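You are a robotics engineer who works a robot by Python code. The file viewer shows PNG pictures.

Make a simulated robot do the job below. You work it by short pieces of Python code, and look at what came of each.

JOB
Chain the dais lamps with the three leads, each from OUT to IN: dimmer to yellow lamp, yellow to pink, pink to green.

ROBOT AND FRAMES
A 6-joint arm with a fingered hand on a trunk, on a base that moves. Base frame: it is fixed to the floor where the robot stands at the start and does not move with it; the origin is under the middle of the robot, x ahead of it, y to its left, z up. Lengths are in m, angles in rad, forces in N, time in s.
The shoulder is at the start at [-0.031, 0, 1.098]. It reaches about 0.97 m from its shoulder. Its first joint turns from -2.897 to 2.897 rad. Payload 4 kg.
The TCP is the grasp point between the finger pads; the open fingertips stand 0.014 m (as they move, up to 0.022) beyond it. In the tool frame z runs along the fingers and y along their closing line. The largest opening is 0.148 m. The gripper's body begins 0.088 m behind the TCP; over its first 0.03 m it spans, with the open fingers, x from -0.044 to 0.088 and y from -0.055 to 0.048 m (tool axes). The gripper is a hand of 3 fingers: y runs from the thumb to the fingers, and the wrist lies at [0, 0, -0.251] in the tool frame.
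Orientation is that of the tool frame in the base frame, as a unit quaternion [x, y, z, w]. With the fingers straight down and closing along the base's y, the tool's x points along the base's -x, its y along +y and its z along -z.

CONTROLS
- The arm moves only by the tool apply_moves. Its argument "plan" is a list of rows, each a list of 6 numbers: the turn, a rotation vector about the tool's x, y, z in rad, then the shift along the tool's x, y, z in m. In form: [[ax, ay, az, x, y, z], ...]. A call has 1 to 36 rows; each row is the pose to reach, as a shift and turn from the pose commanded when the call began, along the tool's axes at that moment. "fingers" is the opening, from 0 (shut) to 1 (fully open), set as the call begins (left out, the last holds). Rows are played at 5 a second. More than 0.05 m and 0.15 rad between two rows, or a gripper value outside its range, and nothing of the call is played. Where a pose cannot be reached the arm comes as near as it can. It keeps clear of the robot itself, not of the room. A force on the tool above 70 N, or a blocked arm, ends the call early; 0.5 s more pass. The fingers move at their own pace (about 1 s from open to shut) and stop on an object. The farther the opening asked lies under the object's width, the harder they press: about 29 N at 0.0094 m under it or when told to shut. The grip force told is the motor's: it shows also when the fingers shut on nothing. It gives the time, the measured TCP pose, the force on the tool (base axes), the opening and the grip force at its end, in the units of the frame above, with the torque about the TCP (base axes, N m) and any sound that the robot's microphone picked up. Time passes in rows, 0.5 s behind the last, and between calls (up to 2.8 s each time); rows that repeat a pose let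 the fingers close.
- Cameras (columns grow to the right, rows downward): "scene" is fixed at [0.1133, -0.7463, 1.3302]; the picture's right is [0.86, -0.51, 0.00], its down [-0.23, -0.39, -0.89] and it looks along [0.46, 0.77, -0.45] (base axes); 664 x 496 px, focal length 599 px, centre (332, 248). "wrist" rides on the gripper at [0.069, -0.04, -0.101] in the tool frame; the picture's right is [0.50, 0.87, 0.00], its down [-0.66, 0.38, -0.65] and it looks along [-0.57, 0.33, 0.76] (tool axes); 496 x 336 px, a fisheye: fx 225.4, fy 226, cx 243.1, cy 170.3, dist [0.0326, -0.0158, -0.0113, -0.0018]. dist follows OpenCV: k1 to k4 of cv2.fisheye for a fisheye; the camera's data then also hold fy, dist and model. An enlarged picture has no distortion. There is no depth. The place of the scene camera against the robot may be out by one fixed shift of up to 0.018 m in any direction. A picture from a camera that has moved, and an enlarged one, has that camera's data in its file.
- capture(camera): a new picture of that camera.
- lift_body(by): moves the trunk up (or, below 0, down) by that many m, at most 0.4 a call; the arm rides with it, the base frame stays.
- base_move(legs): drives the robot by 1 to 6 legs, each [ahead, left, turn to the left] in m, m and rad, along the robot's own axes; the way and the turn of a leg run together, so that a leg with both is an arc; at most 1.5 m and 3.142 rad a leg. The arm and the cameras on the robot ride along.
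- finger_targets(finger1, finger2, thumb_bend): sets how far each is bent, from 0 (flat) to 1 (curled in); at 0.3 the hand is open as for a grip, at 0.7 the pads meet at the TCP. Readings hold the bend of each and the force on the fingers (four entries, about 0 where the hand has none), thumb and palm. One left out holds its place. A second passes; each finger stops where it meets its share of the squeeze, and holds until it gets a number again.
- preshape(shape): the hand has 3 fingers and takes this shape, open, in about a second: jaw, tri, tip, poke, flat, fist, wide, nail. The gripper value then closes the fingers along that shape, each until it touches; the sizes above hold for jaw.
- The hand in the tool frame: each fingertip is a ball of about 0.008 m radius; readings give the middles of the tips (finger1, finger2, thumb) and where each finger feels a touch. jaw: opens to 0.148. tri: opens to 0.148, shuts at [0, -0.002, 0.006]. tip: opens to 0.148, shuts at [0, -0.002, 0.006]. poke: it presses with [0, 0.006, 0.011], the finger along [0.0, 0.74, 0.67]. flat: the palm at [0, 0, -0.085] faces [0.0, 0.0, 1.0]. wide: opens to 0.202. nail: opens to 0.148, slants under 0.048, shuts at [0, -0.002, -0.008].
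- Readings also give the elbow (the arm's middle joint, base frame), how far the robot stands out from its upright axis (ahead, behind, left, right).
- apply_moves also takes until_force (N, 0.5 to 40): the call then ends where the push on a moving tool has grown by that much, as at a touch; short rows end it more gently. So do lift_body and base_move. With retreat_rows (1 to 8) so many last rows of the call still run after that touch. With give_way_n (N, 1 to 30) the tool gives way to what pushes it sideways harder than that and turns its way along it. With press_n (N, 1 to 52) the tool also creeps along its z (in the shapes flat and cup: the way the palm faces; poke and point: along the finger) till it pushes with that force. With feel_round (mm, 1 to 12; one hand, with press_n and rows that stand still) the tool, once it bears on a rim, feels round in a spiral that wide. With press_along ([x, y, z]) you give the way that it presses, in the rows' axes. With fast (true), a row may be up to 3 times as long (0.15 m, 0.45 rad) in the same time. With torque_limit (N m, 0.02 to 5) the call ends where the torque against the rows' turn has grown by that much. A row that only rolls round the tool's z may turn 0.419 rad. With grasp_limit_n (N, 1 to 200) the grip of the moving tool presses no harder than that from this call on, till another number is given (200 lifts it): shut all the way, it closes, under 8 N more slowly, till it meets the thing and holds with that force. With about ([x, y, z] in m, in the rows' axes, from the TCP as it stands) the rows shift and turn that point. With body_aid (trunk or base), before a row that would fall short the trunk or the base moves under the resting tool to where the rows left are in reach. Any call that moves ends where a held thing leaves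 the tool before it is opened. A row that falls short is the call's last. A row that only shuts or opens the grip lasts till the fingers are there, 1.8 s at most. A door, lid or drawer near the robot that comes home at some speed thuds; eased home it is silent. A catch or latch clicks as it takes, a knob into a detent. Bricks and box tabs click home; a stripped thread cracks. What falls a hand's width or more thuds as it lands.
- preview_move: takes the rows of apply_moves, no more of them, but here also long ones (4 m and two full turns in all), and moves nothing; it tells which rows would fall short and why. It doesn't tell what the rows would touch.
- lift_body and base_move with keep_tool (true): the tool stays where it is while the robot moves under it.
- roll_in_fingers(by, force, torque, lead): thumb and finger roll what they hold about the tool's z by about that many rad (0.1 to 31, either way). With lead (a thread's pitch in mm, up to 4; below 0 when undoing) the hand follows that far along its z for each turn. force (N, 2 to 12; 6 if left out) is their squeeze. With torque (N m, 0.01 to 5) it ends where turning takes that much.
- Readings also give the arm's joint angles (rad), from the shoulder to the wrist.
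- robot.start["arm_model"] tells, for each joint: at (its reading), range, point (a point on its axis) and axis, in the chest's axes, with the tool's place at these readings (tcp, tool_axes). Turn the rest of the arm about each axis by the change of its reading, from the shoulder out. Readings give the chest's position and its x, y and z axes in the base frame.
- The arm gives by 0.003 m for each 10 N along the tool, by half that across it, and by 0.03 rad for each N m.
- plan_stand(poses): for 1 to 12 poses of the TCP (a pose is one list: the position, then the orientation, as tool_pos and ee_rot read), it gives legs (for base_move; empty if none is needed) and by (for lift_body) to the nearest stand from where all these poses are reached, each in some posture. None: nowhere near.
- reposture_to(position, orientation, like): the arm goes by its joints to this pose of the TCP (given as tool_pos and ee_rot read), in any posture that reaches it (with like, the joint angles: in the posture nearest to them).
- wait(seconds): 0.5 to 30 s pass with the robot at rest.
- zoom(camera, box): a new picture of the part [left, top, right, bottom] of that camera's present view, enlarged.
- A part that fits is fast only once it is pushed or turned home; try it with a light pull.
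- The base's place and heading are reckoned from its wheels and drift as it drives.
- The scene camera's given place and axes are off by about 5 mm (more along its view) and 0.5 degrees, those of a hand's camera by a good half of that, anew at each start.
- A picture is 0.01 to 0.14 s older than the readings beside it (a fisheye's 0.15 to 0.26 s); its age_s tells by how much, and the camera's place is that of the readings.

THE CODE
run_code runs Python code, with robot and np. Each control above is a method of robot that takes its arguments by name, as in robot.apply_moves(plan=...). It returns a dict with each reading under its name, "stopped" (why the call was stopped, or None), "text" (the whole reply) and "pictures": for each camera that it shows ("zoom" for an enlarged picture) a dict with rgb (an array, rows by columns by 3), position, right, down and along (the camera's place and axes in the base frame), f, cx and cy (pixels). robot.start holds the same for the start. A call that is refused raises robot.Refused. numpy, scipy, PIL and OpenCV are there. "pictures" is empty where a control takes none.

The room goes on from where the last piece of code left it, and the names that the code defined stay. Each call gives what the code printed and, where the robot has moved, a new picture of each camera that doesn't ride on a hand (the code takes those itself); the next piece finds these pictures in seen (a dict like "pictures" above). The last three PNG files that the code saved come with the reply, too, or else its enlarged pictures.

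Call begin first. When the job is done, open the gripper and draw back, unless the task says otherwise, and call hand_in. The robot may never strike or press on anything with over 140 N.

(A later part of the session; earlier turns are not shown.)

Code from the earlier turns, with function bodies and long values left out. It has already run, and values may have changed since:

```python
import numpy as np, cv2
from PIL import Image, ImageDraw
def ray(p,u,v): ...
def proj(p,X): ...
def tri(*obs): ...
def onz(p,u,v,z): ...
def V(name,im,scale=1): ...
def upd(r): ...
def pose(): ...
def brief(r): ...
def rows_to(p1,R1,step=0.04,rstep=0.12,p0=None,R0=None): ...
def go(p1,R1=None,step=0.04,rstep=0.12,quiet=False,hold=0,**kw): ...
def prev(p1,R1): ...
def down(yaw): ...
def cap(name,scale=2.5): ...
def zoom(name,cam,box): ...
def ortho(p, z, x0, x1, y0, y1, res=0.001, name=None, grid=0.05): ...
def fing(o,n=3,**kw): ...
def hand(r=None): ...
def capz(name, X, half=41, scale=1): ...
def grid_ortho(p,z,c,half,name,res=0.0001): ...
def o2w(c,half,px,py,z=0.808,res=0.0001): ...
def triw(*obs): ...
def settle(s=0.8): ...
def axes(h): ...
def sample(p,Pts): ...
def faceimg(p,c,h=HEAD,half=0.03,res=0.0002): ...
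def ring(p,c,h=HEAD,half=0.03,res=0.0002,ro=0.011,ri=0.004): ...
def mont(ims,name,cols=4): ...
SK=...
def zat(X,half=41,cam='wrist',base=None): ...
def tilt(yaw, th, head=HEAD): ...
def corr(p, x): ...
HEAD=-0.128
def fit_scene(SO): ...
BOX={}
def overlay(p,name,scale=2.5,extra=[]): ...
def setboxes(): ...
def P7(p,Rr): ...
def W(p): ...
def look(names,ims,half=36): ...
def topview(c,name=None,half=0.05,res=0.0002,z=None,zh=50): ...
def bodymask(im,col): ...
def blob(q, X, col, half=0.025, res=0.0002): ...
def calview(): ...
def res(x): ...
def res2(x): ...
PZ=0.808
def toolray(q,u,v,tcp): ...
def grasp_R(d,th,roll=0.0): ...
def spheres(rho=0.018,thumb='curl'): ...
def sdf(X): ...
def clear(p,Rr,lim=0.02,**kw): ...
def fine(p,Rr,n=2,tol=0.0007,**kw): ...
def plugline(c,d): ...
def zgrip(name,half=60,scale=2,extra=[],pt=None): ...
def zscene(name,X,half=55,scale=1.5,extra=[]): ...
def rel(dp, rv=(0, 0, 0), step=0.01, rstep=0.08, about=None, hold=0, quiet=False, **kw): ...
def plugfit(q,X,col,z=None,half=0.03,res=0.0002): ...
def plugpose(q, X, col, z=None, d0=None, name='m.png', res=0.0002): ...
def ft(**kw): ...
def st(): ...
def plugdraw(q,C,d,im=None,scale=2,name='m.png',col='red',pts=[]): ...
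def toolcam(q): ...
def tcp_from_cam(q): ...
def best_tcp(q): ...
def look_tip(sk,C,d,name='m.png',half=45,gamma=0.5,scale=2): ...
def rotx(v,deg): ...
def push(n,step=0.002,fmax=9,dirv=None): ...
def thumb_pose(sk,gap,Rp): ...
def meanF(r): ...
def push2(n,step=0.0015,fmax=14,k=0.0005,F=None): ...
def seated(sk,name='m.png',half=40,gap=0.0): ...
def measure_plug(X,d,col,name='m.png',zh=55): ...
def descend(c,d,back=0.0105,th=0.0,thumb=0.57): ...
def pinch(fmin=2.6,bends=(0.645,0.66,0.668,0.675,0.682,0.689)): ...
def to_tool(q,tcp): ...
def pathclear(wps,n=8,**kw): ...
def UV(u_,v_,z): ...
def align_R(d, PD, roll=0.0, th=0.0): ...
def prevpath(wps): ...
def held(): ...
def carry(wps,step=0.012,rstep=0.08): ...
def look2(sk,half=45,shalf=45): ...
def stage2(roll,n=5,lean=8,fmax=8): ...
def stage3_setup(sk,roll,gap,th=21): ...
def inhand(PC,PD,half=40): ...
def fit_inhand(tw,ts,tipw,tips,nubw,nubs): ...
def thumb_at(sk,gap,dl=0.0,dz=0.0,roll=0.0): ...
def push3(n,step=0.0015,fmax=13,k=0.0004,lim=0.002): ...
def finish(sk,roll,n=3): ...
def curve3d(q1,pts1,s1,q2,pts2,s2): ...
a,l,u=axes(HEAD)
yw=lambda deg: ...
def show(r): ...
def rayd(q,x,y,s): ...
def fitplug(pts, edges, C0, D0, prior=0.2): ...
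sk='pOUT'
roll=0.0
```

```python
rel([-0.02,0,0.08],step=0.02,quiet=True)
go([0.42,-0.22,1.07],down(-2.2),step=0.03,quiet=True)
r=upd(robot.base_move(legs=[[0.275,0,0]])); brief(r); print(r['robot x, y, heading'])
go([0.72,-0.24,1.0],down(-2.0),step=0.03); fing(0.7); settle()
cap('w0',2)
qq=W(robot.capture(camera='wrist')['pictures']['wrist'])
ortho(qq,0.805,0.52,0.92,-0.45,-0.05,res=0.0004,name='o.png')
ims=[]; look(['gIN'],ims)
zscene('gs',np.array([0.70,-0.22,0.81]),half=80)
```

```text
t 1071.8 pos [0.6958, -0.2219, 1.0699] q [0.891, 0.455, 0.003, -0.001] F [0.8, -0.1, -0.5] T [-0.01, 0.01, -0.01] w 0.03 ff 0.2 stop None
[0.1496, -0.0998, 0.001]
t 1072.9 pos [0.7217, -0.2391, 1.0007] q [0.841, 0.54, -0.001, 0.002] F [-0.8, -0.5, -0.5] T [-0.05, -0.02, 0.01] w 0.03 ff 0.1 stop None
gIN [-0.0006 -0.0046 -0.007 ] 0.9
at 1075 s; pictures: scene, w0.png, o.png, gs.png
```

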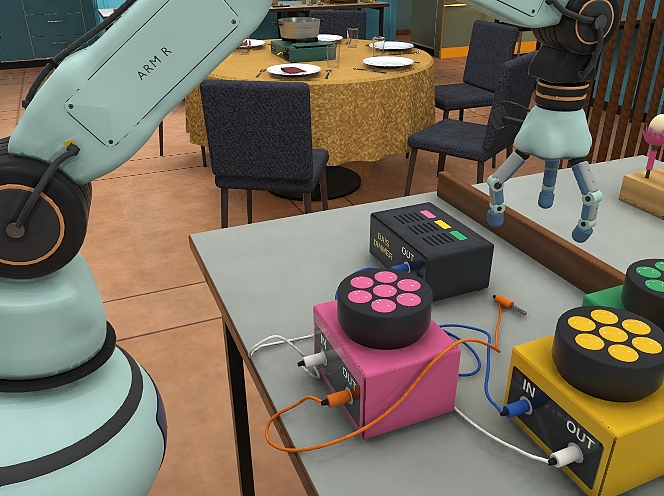

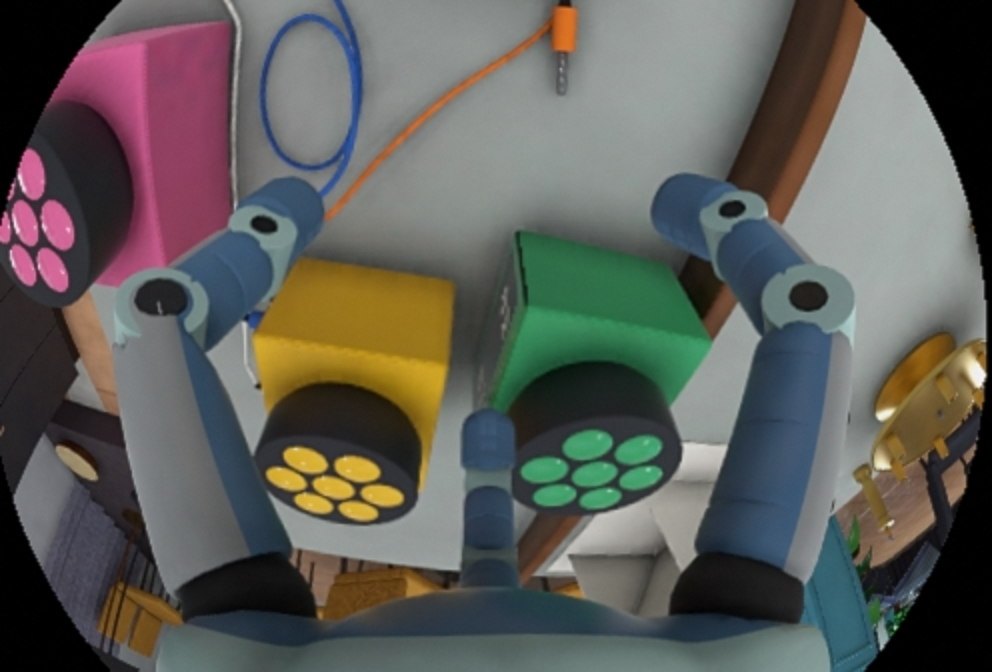

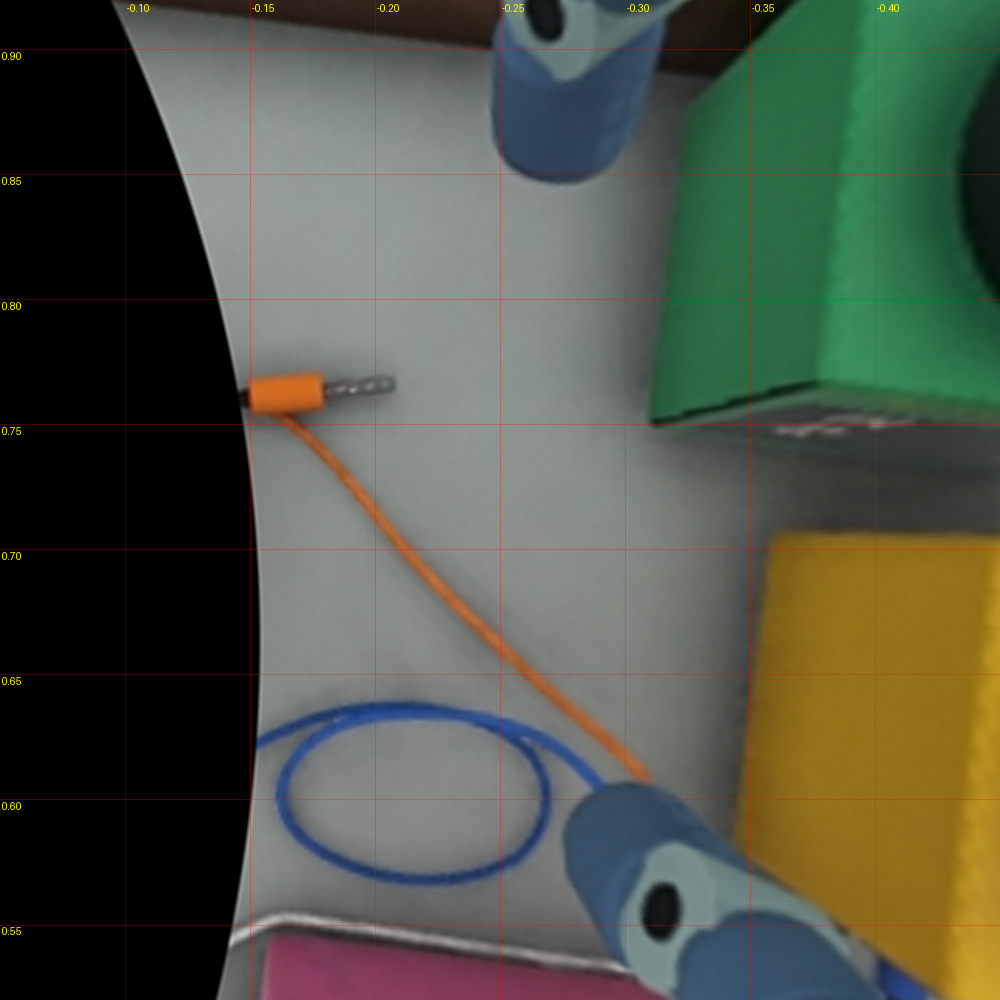

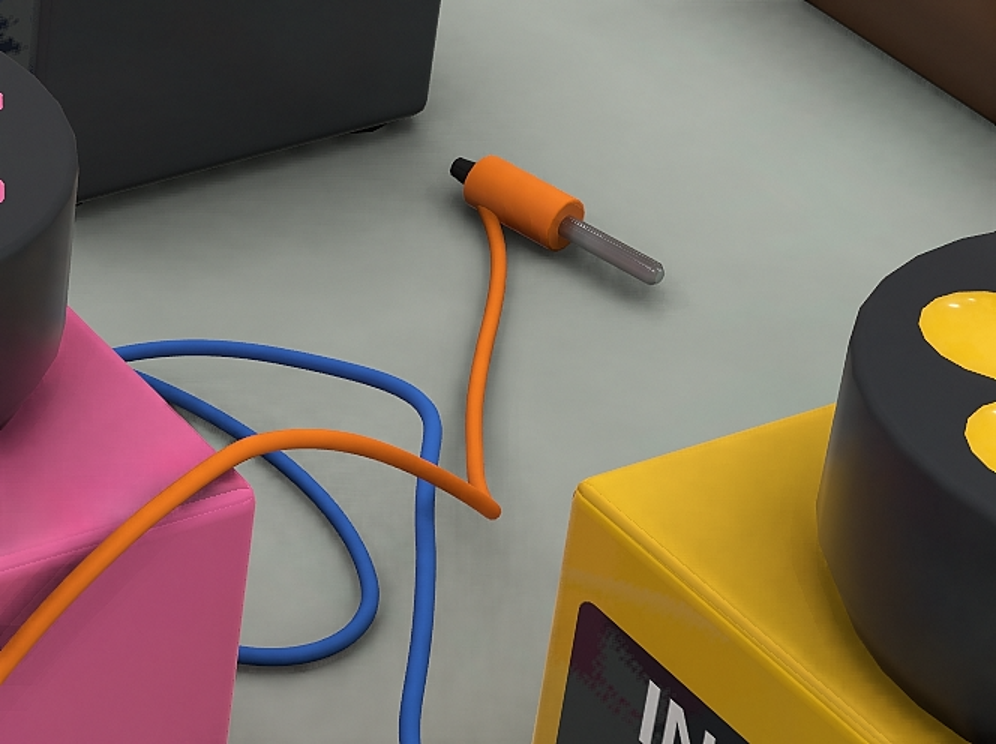

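```python
c=np.array([0.7625,-0.164,PZ]); d=np.array([0.07,-1,0]); d/=np.linalg.norm(d)
Rg=grasp_R(d,0); pg=c+d*0.024; pg[2]=0.8175
WP=[pose(),(pg+[0,0,0.15],Rg),(pg+[0,0,0.06],Rg),(pg,Rg)]
print(pathclear(WP,rho=0.022)); prevpath(WP[1:])
go(*WP[1],step=0.03,quiet=True); fing(0.35); go(*WP[2],step=0.02,hold=1); settle()
c,d=measure_plug(c,d,'orange')
```

```text
{'f1-table': 0.002, 'f2-table': 0.002, 'th-d': 0.0224, 'pin-table': 0.0055}
every row is in reach
fingertips at the last pose, as now bent (base frame): [[0.818, -0.213, 0.811], [0.715, -0.22, 0.811], [0.76, -0.127, 0.811]]
t 1080.9 pos [0.7649, -0.1881, 0.8781] q [0.999, 0.034, 0.0, -0.001] F [-0.6, -0.1, -1.2] T [0.0, 0.01, -0.01] w 0.0516 ff 0.0 stop None
plug [ 0.7616 -0.1645  0.808 ] [ 0.1017 -0.9948  0.    ] width 0.0169 tcp-cam [ 0.4  1.  -0.3]
at 1082 s; pictures: scene, m.png
```

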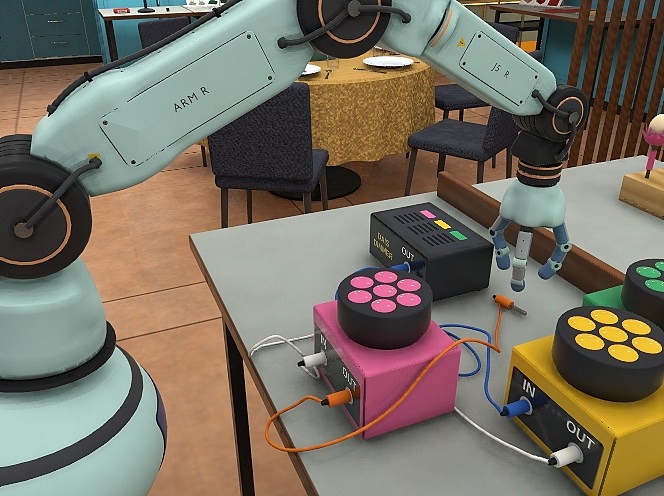

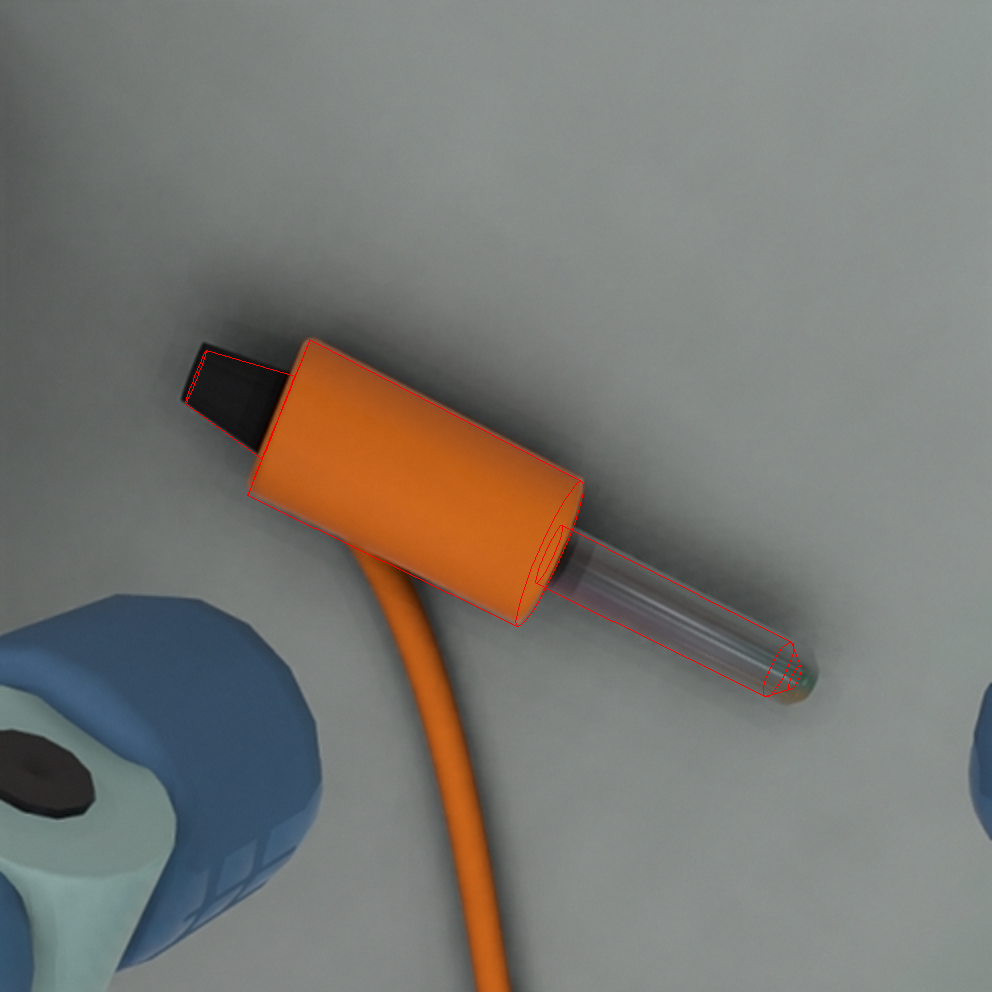

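```python
Rg=grasp_R(d,0); pg=c+d*0.023; pg[2]=0.8165
ft(finger1=0.63,finger2=0.63,thumb_bend=0.8); ft(finger1=0.635,finger2=0.635,thumb_bend=1.0); ft(thumb_bend=1.0); ft(thumb_bend=1.0)
go(pg+[0,0,0.018],Rg,step=0.01,hold=1,quiet=True); settle(0.6)
go(pg,Rg,step=0.002,until_force=2.0); settle(0.6); st()
ft(finger1=0.66,finger2=0.66); ft(finger1=0.678,finger2=0.678); ft(finger1=0.69,finger2=0.69)
zgrip('g2',half=80,pt=c)
zscene('gs',c+d*0.01,half=45)
```

```text
fingers w 0.0174 bend [0.62, 0.63, 0.65] tips [[0.0187, 0.0116, 0.0059], [-0.0189, 0.0112, 0.006], [0.0002, -0.0152, 0.0052]] ff 0.0 [0.0, 0.0, 0.0, 0.0, 0.1, 0.0]
   touch None F [0.4, -0.2, -0.3] pos [0.7649, -0.1882, 0.8781] None
fingers w 0.0157 bend [0.63, 0.63, 0.89] tips [[0.0179, 0.0112, 0.0068], [-0.0189, 0.0112, 0.006], [-0.0001, 0.0164, -0.0183]] ff 0.1 [0.0, 0.0, 0.1, 0.1, 0.0, 0.1]
   touch None F [0.6, 0.7, -0.3] pos [0.7648, -0.1882, 0.8781] None
fingers w 0.035 bend [0.63, 0.63, 1.0] tips [[0.0179, 0.0112, 0.0068], [-0.0189, 0.0112, 0.006], [0.0001, 0.0286, -0.0372]] ff 0.0 [0.0, 0.1, 0.0, 0.1, 0.0, 0.0]
   touch None F [0.7, -0.5, 0.7] pos [0.7649, -0.1882, 0.8782] None
fingers w 0.0366 bend [0.63, 0.63, 0.99] tips [[0.0179, 0.0112, 0.0068], [-0.0189, 0.0112, 0.006], [0.0009, 0.028, -0.0392]] ff 0.0 [0.0, 0.0, 0.0, 0.0, 0.0, 0.0]
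   touch None F [0.2, 0.0, 0.3] pos [0.7649, -0.1882, 0.8782] None
t 1091.3 pos [0.7642, -0.187, 0.8174] q [0.999, 0.052, -0.001, -0.001] F [-0.3, 0.4, 0.4] T [0.01, -0.02, 0.0] w 0.0362 ff 0.1 stop None
fingers w 0.0359 bend [0.63, 0.63, 1.0] tips [[0.0179, 0.0112, 0.0068], [-0.0189, 0.0112, 0.006], [-0.0001, 0.0271, -0.0381]] ff 0.0 [0.1, 0.1, 0.0, 0.0, 0.0, 0.0]
   touch None F [-0.3, -0.9, -0.1] pos [0.7642, -0.187, 0.8175] None
fingers w 0.0356 bend [0.66, 0.66, 1.0] tips [[0.0125, 0.0078, 0.006], [-0.0132, 0.0076, 0.006], [-0.0001, 0.0291, -0.0383]] ff 0.0 [0.0, 0.0, 0.0, 0.0, 0.0, 0.0]
   touch None F [0.3, 0.0, 0.6] pos [0.7642, -0.187, 0.8175] None
fingers w 0.0365 bend [0.67, 0.67, 1.0] tips [[0.0121, 0.0071, 0.0059], [-0.0121, 0.0067, 0.006], [0.0004, 0.0265, -0.0401]] ff 0.0 [0.1, 0.0, 0.1, 0.0, 0.0, 0.0]
   touch None F [-0.5, 0.4, 0.2] pos [0.7642, -0.187, 0.8175] None
fingers w 0.0381 bend [0.7, 0.69, 1.0] tips [[0.0071, 0.0041, 0.0053], [-0.0077, 0.0064, 0.0071], [0.0001, 0.0267, -0.0421]] ff 2.1 [2.0, 1.8, 0.0, 0.0, 0.0, 0.0]
   touch [[0.0018, 0.0042, 0.0105], [-0.0034, 0.004, 0.0099], None] F [0.1, 0.6, 1.1] pos [0.7643, -0.1872, 0.8173] None
at 1096 s; pictures: scene, g2.png, gs.png
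```

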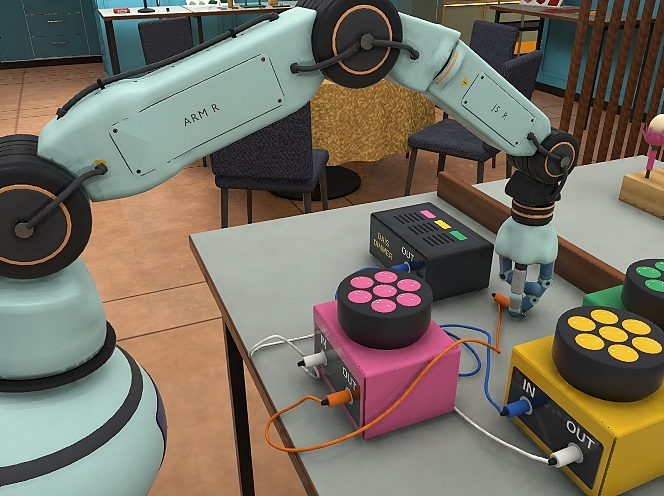

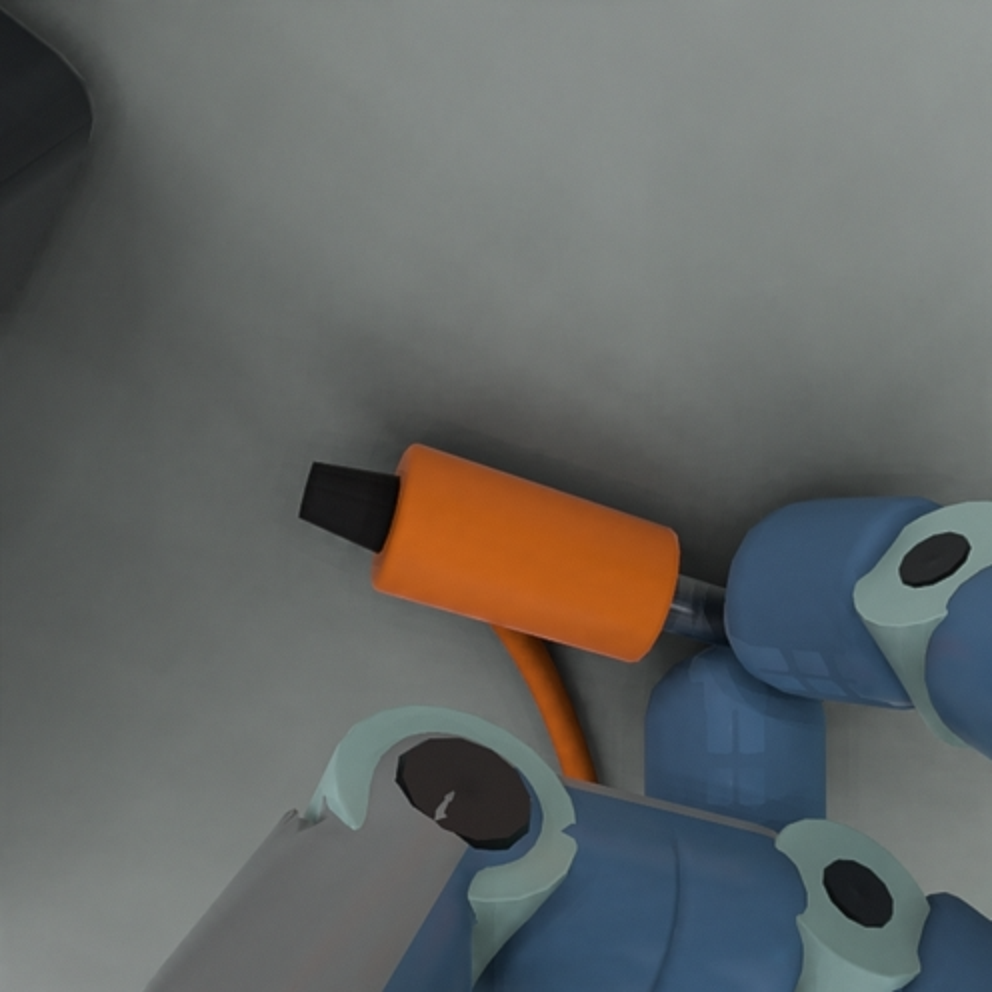

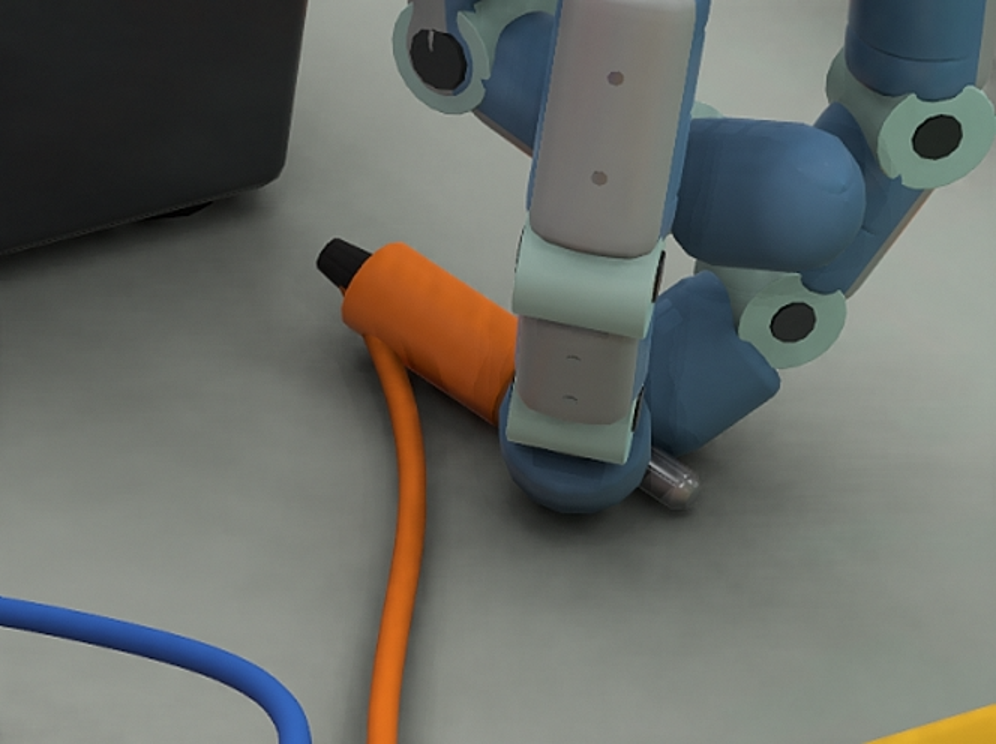

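```python
p,Rr=pose()
WP=[(p,Rr),(np.array([0.783,-0.218,0.8185]),yw(310)),(np.array([0.802,-0.212,0.8185]),yw(360))]
print(pathclear(WP,rho=0.012)); prevpath(WP[1:])
for w in WP[1:]: r=go(*w,step=0.003,rstep=0.05,until_force=3)
settle(); st()
zgrip('g2',half=90,pt=pose()[0]+[-0.03,0,-0.01])
zscene('gs',np.array([0.76,-0.21,0.81]),half=60)
```

```text
{'f1-table': 0.0018, 'f2-table': 0.0018, 'th-d': 0.0221, 'pin-table': 0.0052, 'cam-d': 0.0207}
every row is in reach
fingertips at the last pose, as now bent (base frame): [[0.807, -0.205, 0.813], [0.808, -0.22, 0.811], [0.829, -0.212, 0.86]]
t 1098.7 pos [0.7833, -0.218, 0.8181] q [0.94, 0.34, -0.001, 0.003] F [-0.1, 0.0, 0.5] T [0.01, 0.0, -0.01] w 0.0377 ff 0.8 stop None
t 1102.8 pos [0.8028, -0.2128, 0.8189] q [0.706, 0.708, 0.001, 0.003] F [0.6, 0.0, -0.4] T [0.0, 0.0, 0.01] w 0.0379 ff 1.1 stop None
fingers w 0.0377 bend [0.7, 0.69, 1.0] tips [[0.0076, 0.0059, 0.0054], [-0.0078, 0.0051, 0.0062], [0.0001, 0.0267, -0.0421]] ff 0.8 [1.3, 1.2, 0.0, 0.0, 0.1, 0.1]
   touch [[0.0016, 0.0066, 0.0132], [-0.0031, 0.0081, 0.0137], None] F [0.2, -0.1, 0.8] pos [0.8028, -0.2129, 0.819] None
at 1104 s; pictures: scene, g2.png, gs.png
```

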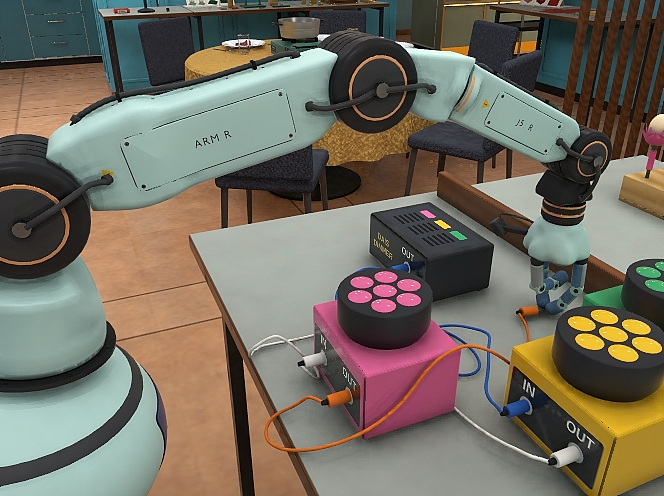

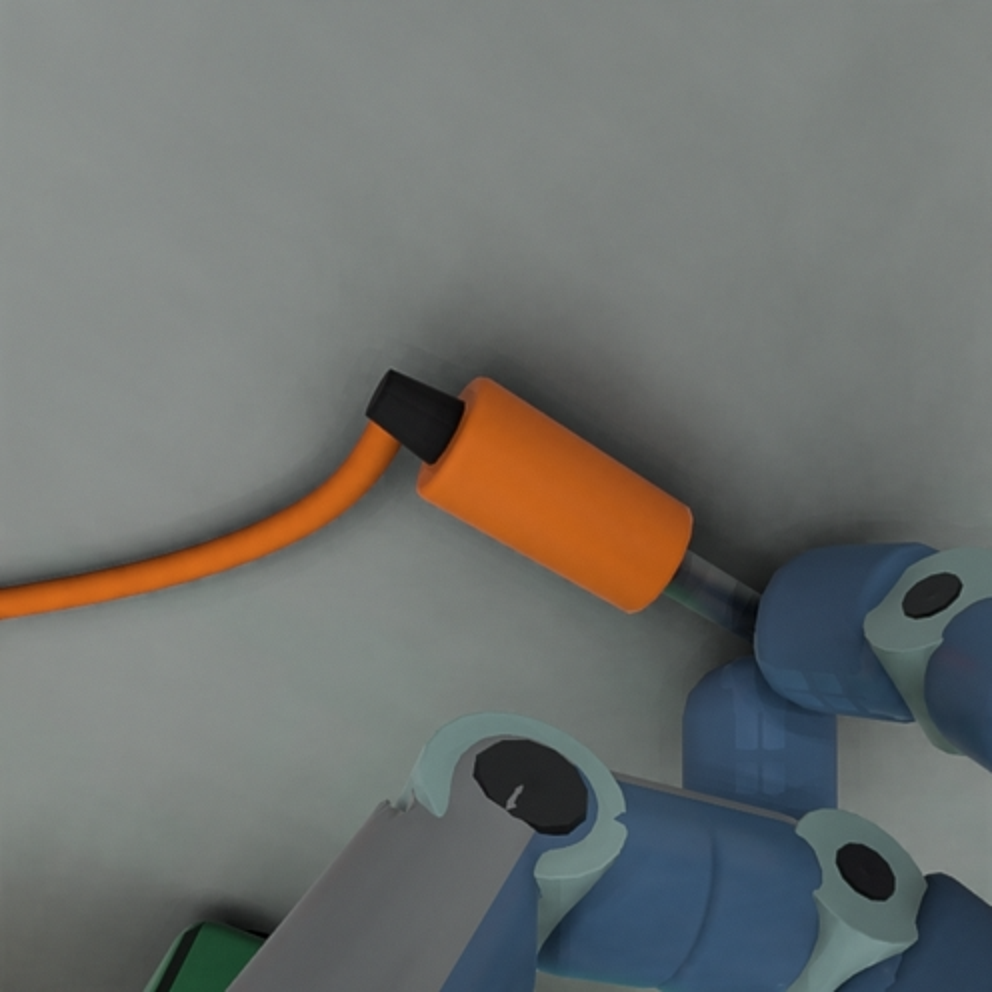

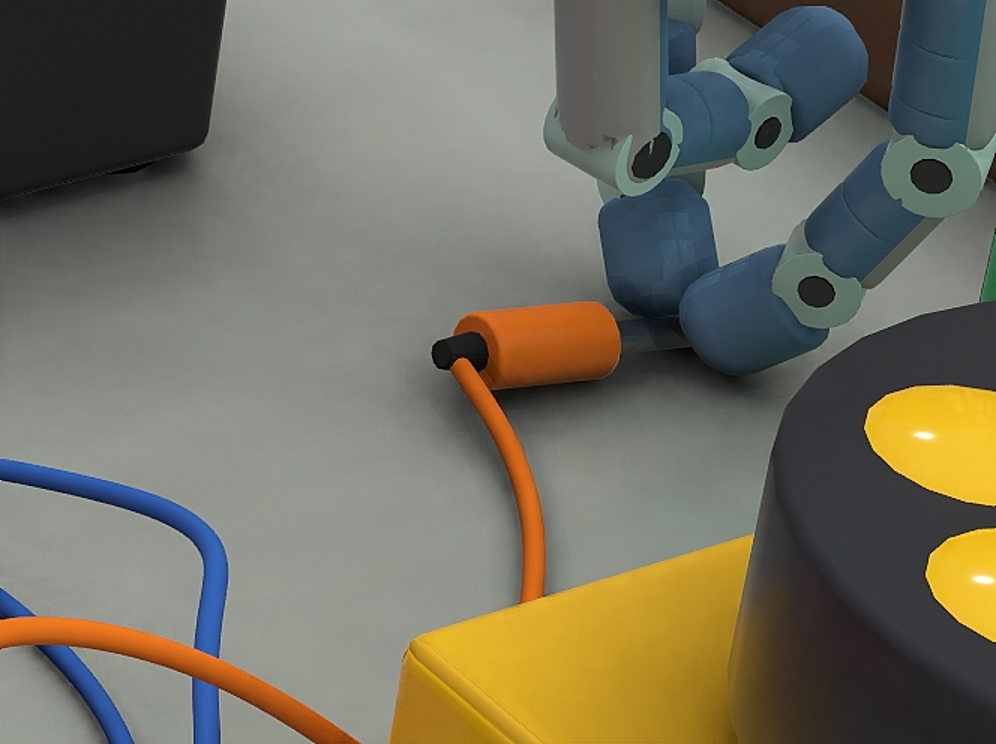

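```python
ft(finger1=0.64,finger2=0.64); ft(finger1=0.62,finger2=0.62)
rel([-0.01,0,0.07],step=0.006,quiet=True)
ft(thumb_bend=0.6);ft(thumb_bend=0.57);ft(thumb_bend=0.57);ft(thumb_bend=0.57)
sk='gIN'
for roll in (-0.8,-0.9,-1.0,-1.1):
    for th in (0,10,21):
        Ri=grasp_R(a,np.radians(th),roll)
        for depth in ((-0.004,0.010) if th==0 else (0.010,0.017) if th==10 else (0.017,0.0295)):
            ctr=SK[sk]+a*(depth-0.0435)
            p=ctr-a*0.002-Ri.apply([0,0.007,0.008]) if th<20 else SK[sk]-a*(0.0425+0.0295-depth)-Ri.apply([0,-0.019,0.0075])
            print(roll,th,depth,clear(p,Ri,lim=0.012,rho=0.0155 if th<20 else 0.023,thumb=0.034 if th==0 else 0.019))
```

```text
fingers w 0.0377 bend [0.65, 0.65, 1.0] tips [[0.0154, 0.0084, 0.0063], [-0.0147, 0.0083, 0.0059], [-0.0005, 0.0274, -0.0428]] ff 0.1 [0.0, 0.1, 0.0, 0.1, 0.1, 0.1]
   touch None F [0.4, 0.1, -0.5] pos [0.8028, -0.2129, 0.8189] None
fingers w 0.0361 bend [0.62, 0.62, 1.0] tips [[0.0188, 0.0123, 0.0061], [-0.0202, 0.0107, 0.0054], [-0.0005, 0.0277, -0.0383]] ff 0.0 [0.0, 0.0, 0.1, 0.0, 0.0, 0.1]
   touch None F [0.2, -0.8, 0.4] pos [0.8028, -0.2129, 0.8189] None
fingers w 0.0113 bend [0.62, 0.62, 0.81] tips [[0.0188, 0.0123, 0.0061], [-0.0202, 0.0107, 0.0054], [-0.0007, 0.0109, -0.0114]] ff 0.1 [0.0, 0.1, 0.0, 0.1, 0.0, 0.0]
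   touch None F [0.3, 0.3, -0.3] pos [0.7941, -0.2121, 0.8894] None
fingers w 0.0122 bend [0.62, 0.62, 0.65] tips [[0.0188, 0.0123, 0.0061], [-0.0202, 0.0107, 0.0054], [-0.0002, -0.0038, -0.0065]] ff 0.0 [0.1, 0.0, 0.1, 0.0, 0.1, 0.0]
   touch None F [0.2, 0.1, 0.6] pos [0.7941, -0.2121, 0.8894] None
fingers w 0.0344 bend [0.62, 0.62, 0.56] tips [[0.0188, 0.0123, 0.0061], [-0.0202, 0.0107, 0.0054], [0.0001, -0.0341, 0.0063]] ff 0.1 [0.0, 0.0, 0.1, 0.1, 0.0, 0.0]
   touch None F [-0.3, -0.4, -0.2] pos [0.7941, -0.2121, 0.8894] None
fingers w 0.0344 bend [0.62, 0.62, 0.56] tips [[0.0188, 0.0123, 0.0061], [-0.0202, 0.0107, 0.0054], [0.0001, -0.0341, 0.0063]] ff 0.1 [0.0, 0.0, 0.0, 0.0, 0.0, 0.0]
   touch None F [-0.7, 0.4, 0.0] pos [0.7941, -0.2121, 0.8894] None
-0.8 0 -0.004 {'f2-y': -0.0025, 'th-y': 0.0069}
-0.8 0 0.01 {'f2-y': -0.0016, 'th-y': 0.0069, 'f2-g': 0.009}
-0.8 10 0.01 {'f2-y': -0.0017, 'th-y': 0.0036}
-0.8 10 0.017 {'f2-y': 0.0029, 'th-y': 0.0036, 'f2-g': 0.0103}
-0.8 21 0.017 {'f2-y': 0.0055, 'th-y': 0.0064}
-0.8 21 0.0295 {'f2-g': 0.0047, 'f1-g': 0.0048, 'th-y': 0.0064}
-0.9 0 -0.004 {'f2-y': -0.0014, 'th-y': 0.007}
-0.9 0 0.01 {'f2-y': -0.0006, 'th-y': 0.007, 'f2-g': 0.0086}
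-0.9 10 0.01 {'f2-y': -0.0007, 'th-y': 0.0034}
-0.9 10 0.017 {'th-y': 0.0034, 'f2-y': 0.0036, 'f2-g': 0.0102}
-0.9 21 0.017 {'th-y': 0.0065, 'f2-y': 0.0071}
-0.9 21 0.0295 {'f2-g': 0.0047, 'f1-g': 0.0048, 'th-y': 0.0065}
-1.0 0 -0.004 {'f2-y': -0.0001, 'th-y': 0.0071}
-1.0 0 0.01 {'f2-y': 0.0005, 'th-y': 0.0071, 'f2-g': 0.008}
-1.0 10 0.01 {'f2-y': 0.0005, 'th-y': 0.0033}
-1.0 10 0.017 {'th-y': 0.0033, 'f2-y': 0.0044, 'f2-g': 0.0102}
-1.0 21 0.017 {'th-y': 0.0066, 'f2-y': 0.0089}
-1.0 21 0.0295 {'f2-g': 0.0047, 'f1-g': 0.0048, 'th-y': 0.0066}
-1.1 0 -0.004 {'f2-y': 0.0011, 'wrist-d': 0.0055, 'th-y': 0.0072, 'cam-table': 0.0082}
-1.1 0 0.01 {'f2-y': 0.0017, 'wrist-d': 0.0055, 'th-y': 0.0072, 'f2-g': 0.0075, 'cam-table': 0.0082}
-1.1 10 0.01 {'f2-y': 0.0017, 'th-y': 0.0032, 'cam-table': 0.0034, 'wrist-d': 0.0034}
-1.1 10 0.017 {'th-y': 0.0032, 'cam-table': 0.0034, 'wrist-d': 0.0034, 'f2-y': 0.0053, 'f2-g': 0.0096}
-1.1 21 0.017 {'cam-table': 0.0004, 'wrist-d': 0.0016, 'th-y': 0.0067, 'f2-y': 0.0108}
-1.1 21 0.0295 {'cam-table': 0.0004, 'wrist-d': 0.0015, 'f2-g': 0.0047, 'f1-g': 0.0048, 'th-y': 0.0067}
at 1114 s; pictures: scene
```

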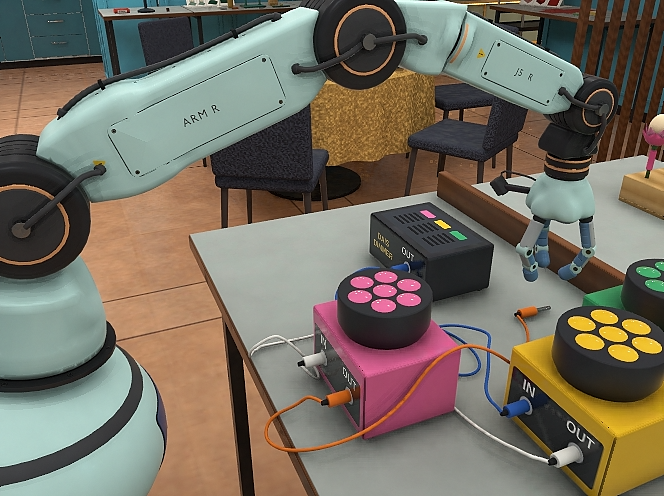

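```python
roll=-1.0
Ri=grasp_R(a,0,roll); pin_=SK[sk]-a*0.0475-Ri.apply([0,0.009,0.008])
P1_=pin_+l*0.03+u*0.10; P2_=pin_+l*0.02+u*0.04-a*0.01
WP=[pose(),(np.array([0.74,-0.24,0.96]),grasp_R(a,0,-0.3)),(P1_,Ri),(P2_,Ri)]
print(pathclear(WP,rho=0.025,thumb=0.035)); prevpath(WP[1:])
```

```text
{'pin-g': 0.0087, 'f2-y': 0.0156}
every row is in reach
fingertips at the last pose, as now bent (base frame): [[0.694, -0.309, 0.868], [0.691, -0.33, 0.9], [0.648, -0.314, 0.884]]
at 1114 s; pictures: scene
```

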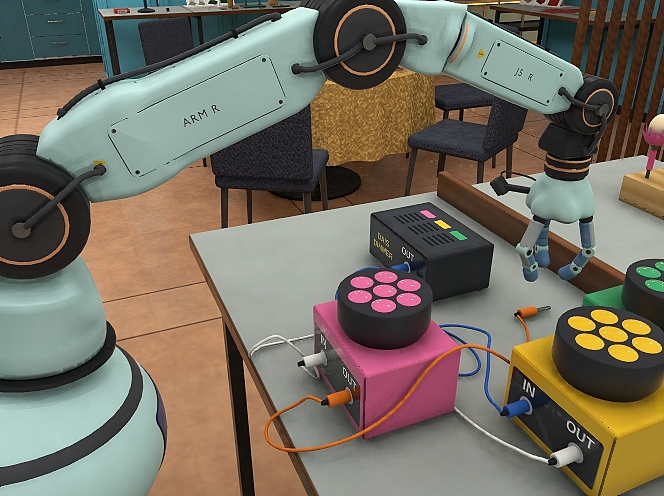

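```python
OBG=[]
def lookg(half=40):
    b=W(robot.capture(camera='wrist')['pictures']['wrist']); b['tcp']=pose()
    q=W(zat(SK['gIN'],half,base=b)); X,mx,im=ring(q,SK['gIN'],HEAD); print('gIN ring off a,l,u',np.round([(X-SK['gIN'])@a,(X-SK['gIN'])@l,(X-SK['gIN'])[2]],4),round(mx,2))
    OBG.append((q,proj(q,X),mx,b)); return im
ims=[]
go(*WP[1],step=0.02,quiet=True); settle(); ims.append(lookg())
go(*WP[2],step=0.015,rstep=0.08,quiet=True); settle(); ims.append(lookg())
r=go(*WP[3],step=0.008,until_force=3); settle(); ims.append(lookg()); print(r['joint angles'],r['elbow'])
mont(ims,'m.png')
cap('w0',2)
```

```text
gIN ring off a,l,u [-0.     -0.0114 -0.0112] 0.85
gIN ring off a,l,u [-0.     -0.0032 -0.0036] 0.91
t 1121.6 pos [0.6833, -0.3136, 0.8883] q [0.658, 0.581, -0.36, 0.315] F [0.8, 0.4, -0.1] T [-0.01, 0.02, -0.04] w 0.0347 ff 0.1 stop None
gIN ring off a,l,u [-0.     -0.0018 -0.001 ] 0.43
[0.007, 0.862, 0.0, 1.421, -1.094, 1.216, 0.81] [0.4571, -0.1002, 1.265]
at 1122 s; pictures: scene, m.png, w0.png
```

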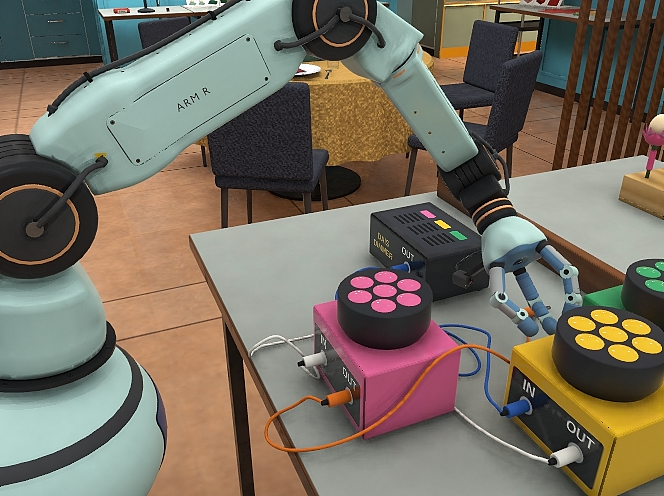

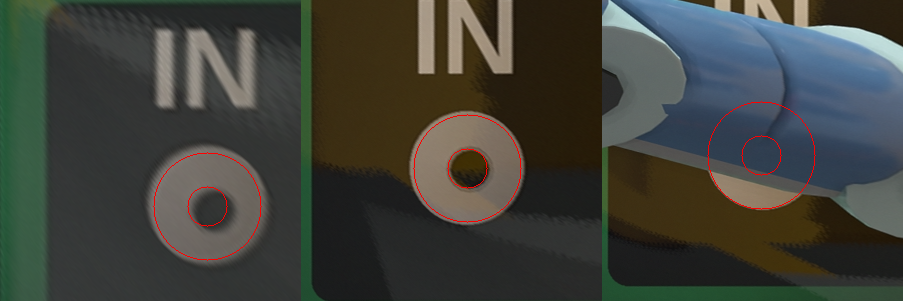

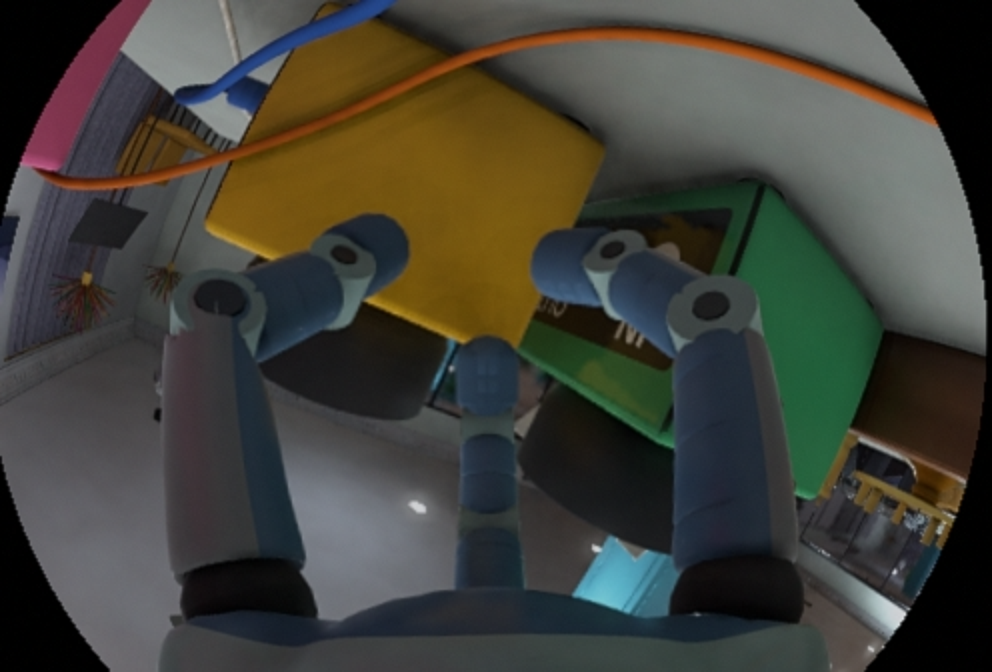

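```python
ims=[]
for off in [(-0.06,0.025,0.025),(-0.035,0.035,0.015),(-0.07,0.03,0.07)]:
    P=pin_+a*off[0]+l*off[1]+u*off[2]; print(clear(P,Ri,rho=0.025,thumb=0.035))
    r=go(P,Ri,step=0.008,until_force=3,quiet=True); settle(); ims.append(lookg())
mont(ims,'m.png')
good=[o for o in OBG if o[2]>0.8]
X,e=tri(*[(o[0],*o[1]) for o in good]); print(X,e,'off',np.round([(X-SK['gIN'])@a,(X-SK['gIN'])@l,(X-SK['gIN'])[2]],4))
cap('w0',2)
```

```text
{}
gIN ring off a,l,u [-0.      0.0098 -0.015 ] 0.36
{}
gIN ring off a,l,u [ 0.     -0.0002 -0.0008] 0.51
{}
gIN ring off a,l,u [ 0.      0.     -0.0002] 0.72
[ 0.7433 -0.3475  0.8422] [0.0008, 0.0008] off [-0.0027  0.0001 -0.0008]
at 1132 s; pictures: scene, m.png, w0.png
```

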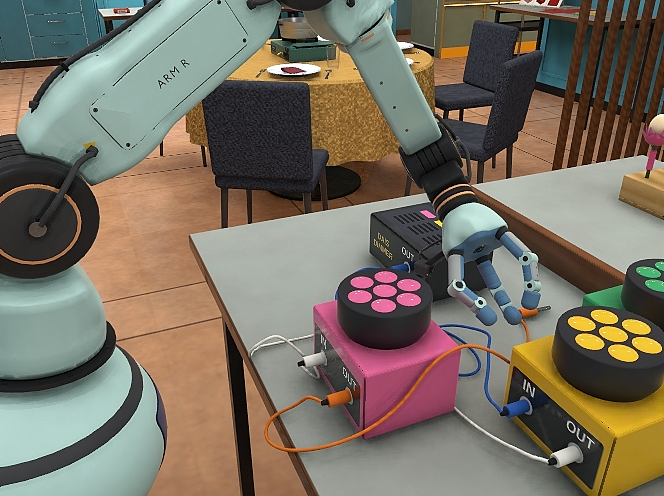

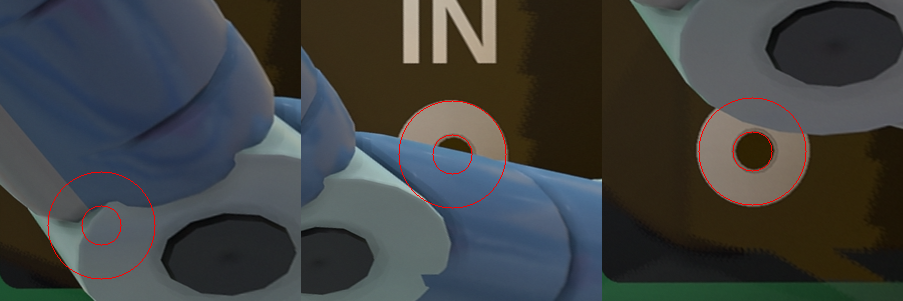

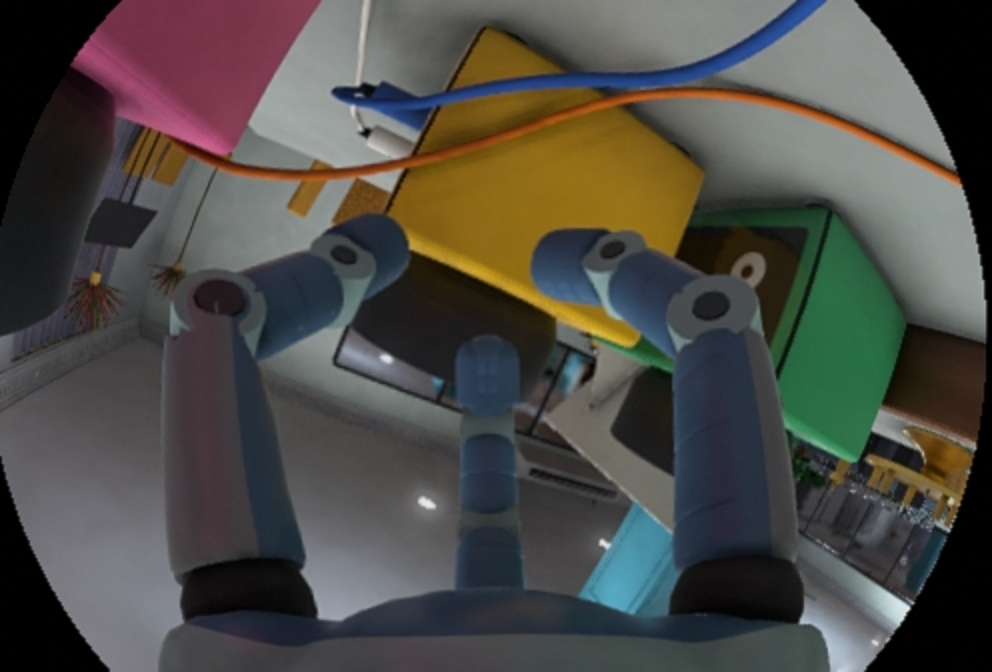

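```python
good=[OBG[i] for i in (0,1,2,4,5)]
X,e=tri(*[(o[0],*o[1]) for o in good]); print(X,e,'off',np.round([(X-SK['gIN'])@a,(X-SK['gIN'])@l,(X-SK['gIN'])[2]],4))
GI=X
def boxdraw(q,keys=('y','g'),scale=2.5,name='m.png',gamma=0.7):
    im=(255*(q['rgb']/255.)**gamma).astype('u1')
    I=Image.fromarray(im).resize((int(im.shape[1]*scale),int(im.shape[0]*scale)),Image.BICUBIC); D=ImageDraw.Draw(I)
    for k in keys:
        b=BOX[k]; P=lambda i,j,z:b['c']+a*i*b['hx']+l*j*b['hy']+u*z
        E=[(P(i,j,0),P(i,j,b['h'])) for i in(-1,1) for j in(1,)]+[(P(-1,1,z),P(1,1,z)) for z in(0.002,b['h'])]
        for A,B in E: D.line([tuple((proj(q,A*(1-t)+B*t)+.5)*scale-.5) for t in np.linspace(0,1,20)],fill='red')
    I.save(name)
boxdraw(OBG[1][3],name='b1.png'); boxdraw(OBG[2][3],name='b2.png'); boxdraw(OBG[5][3],name='b3.png')
```

```text
[ 0.7435 -0.3457  0.8433] [0.0014, 0.0006, 0.0001, 0.0011, 0.0007] off [-0.0028  0.002   0.0003]
at 1132 s; pictures: b1.png, b2.png, b3.png
```

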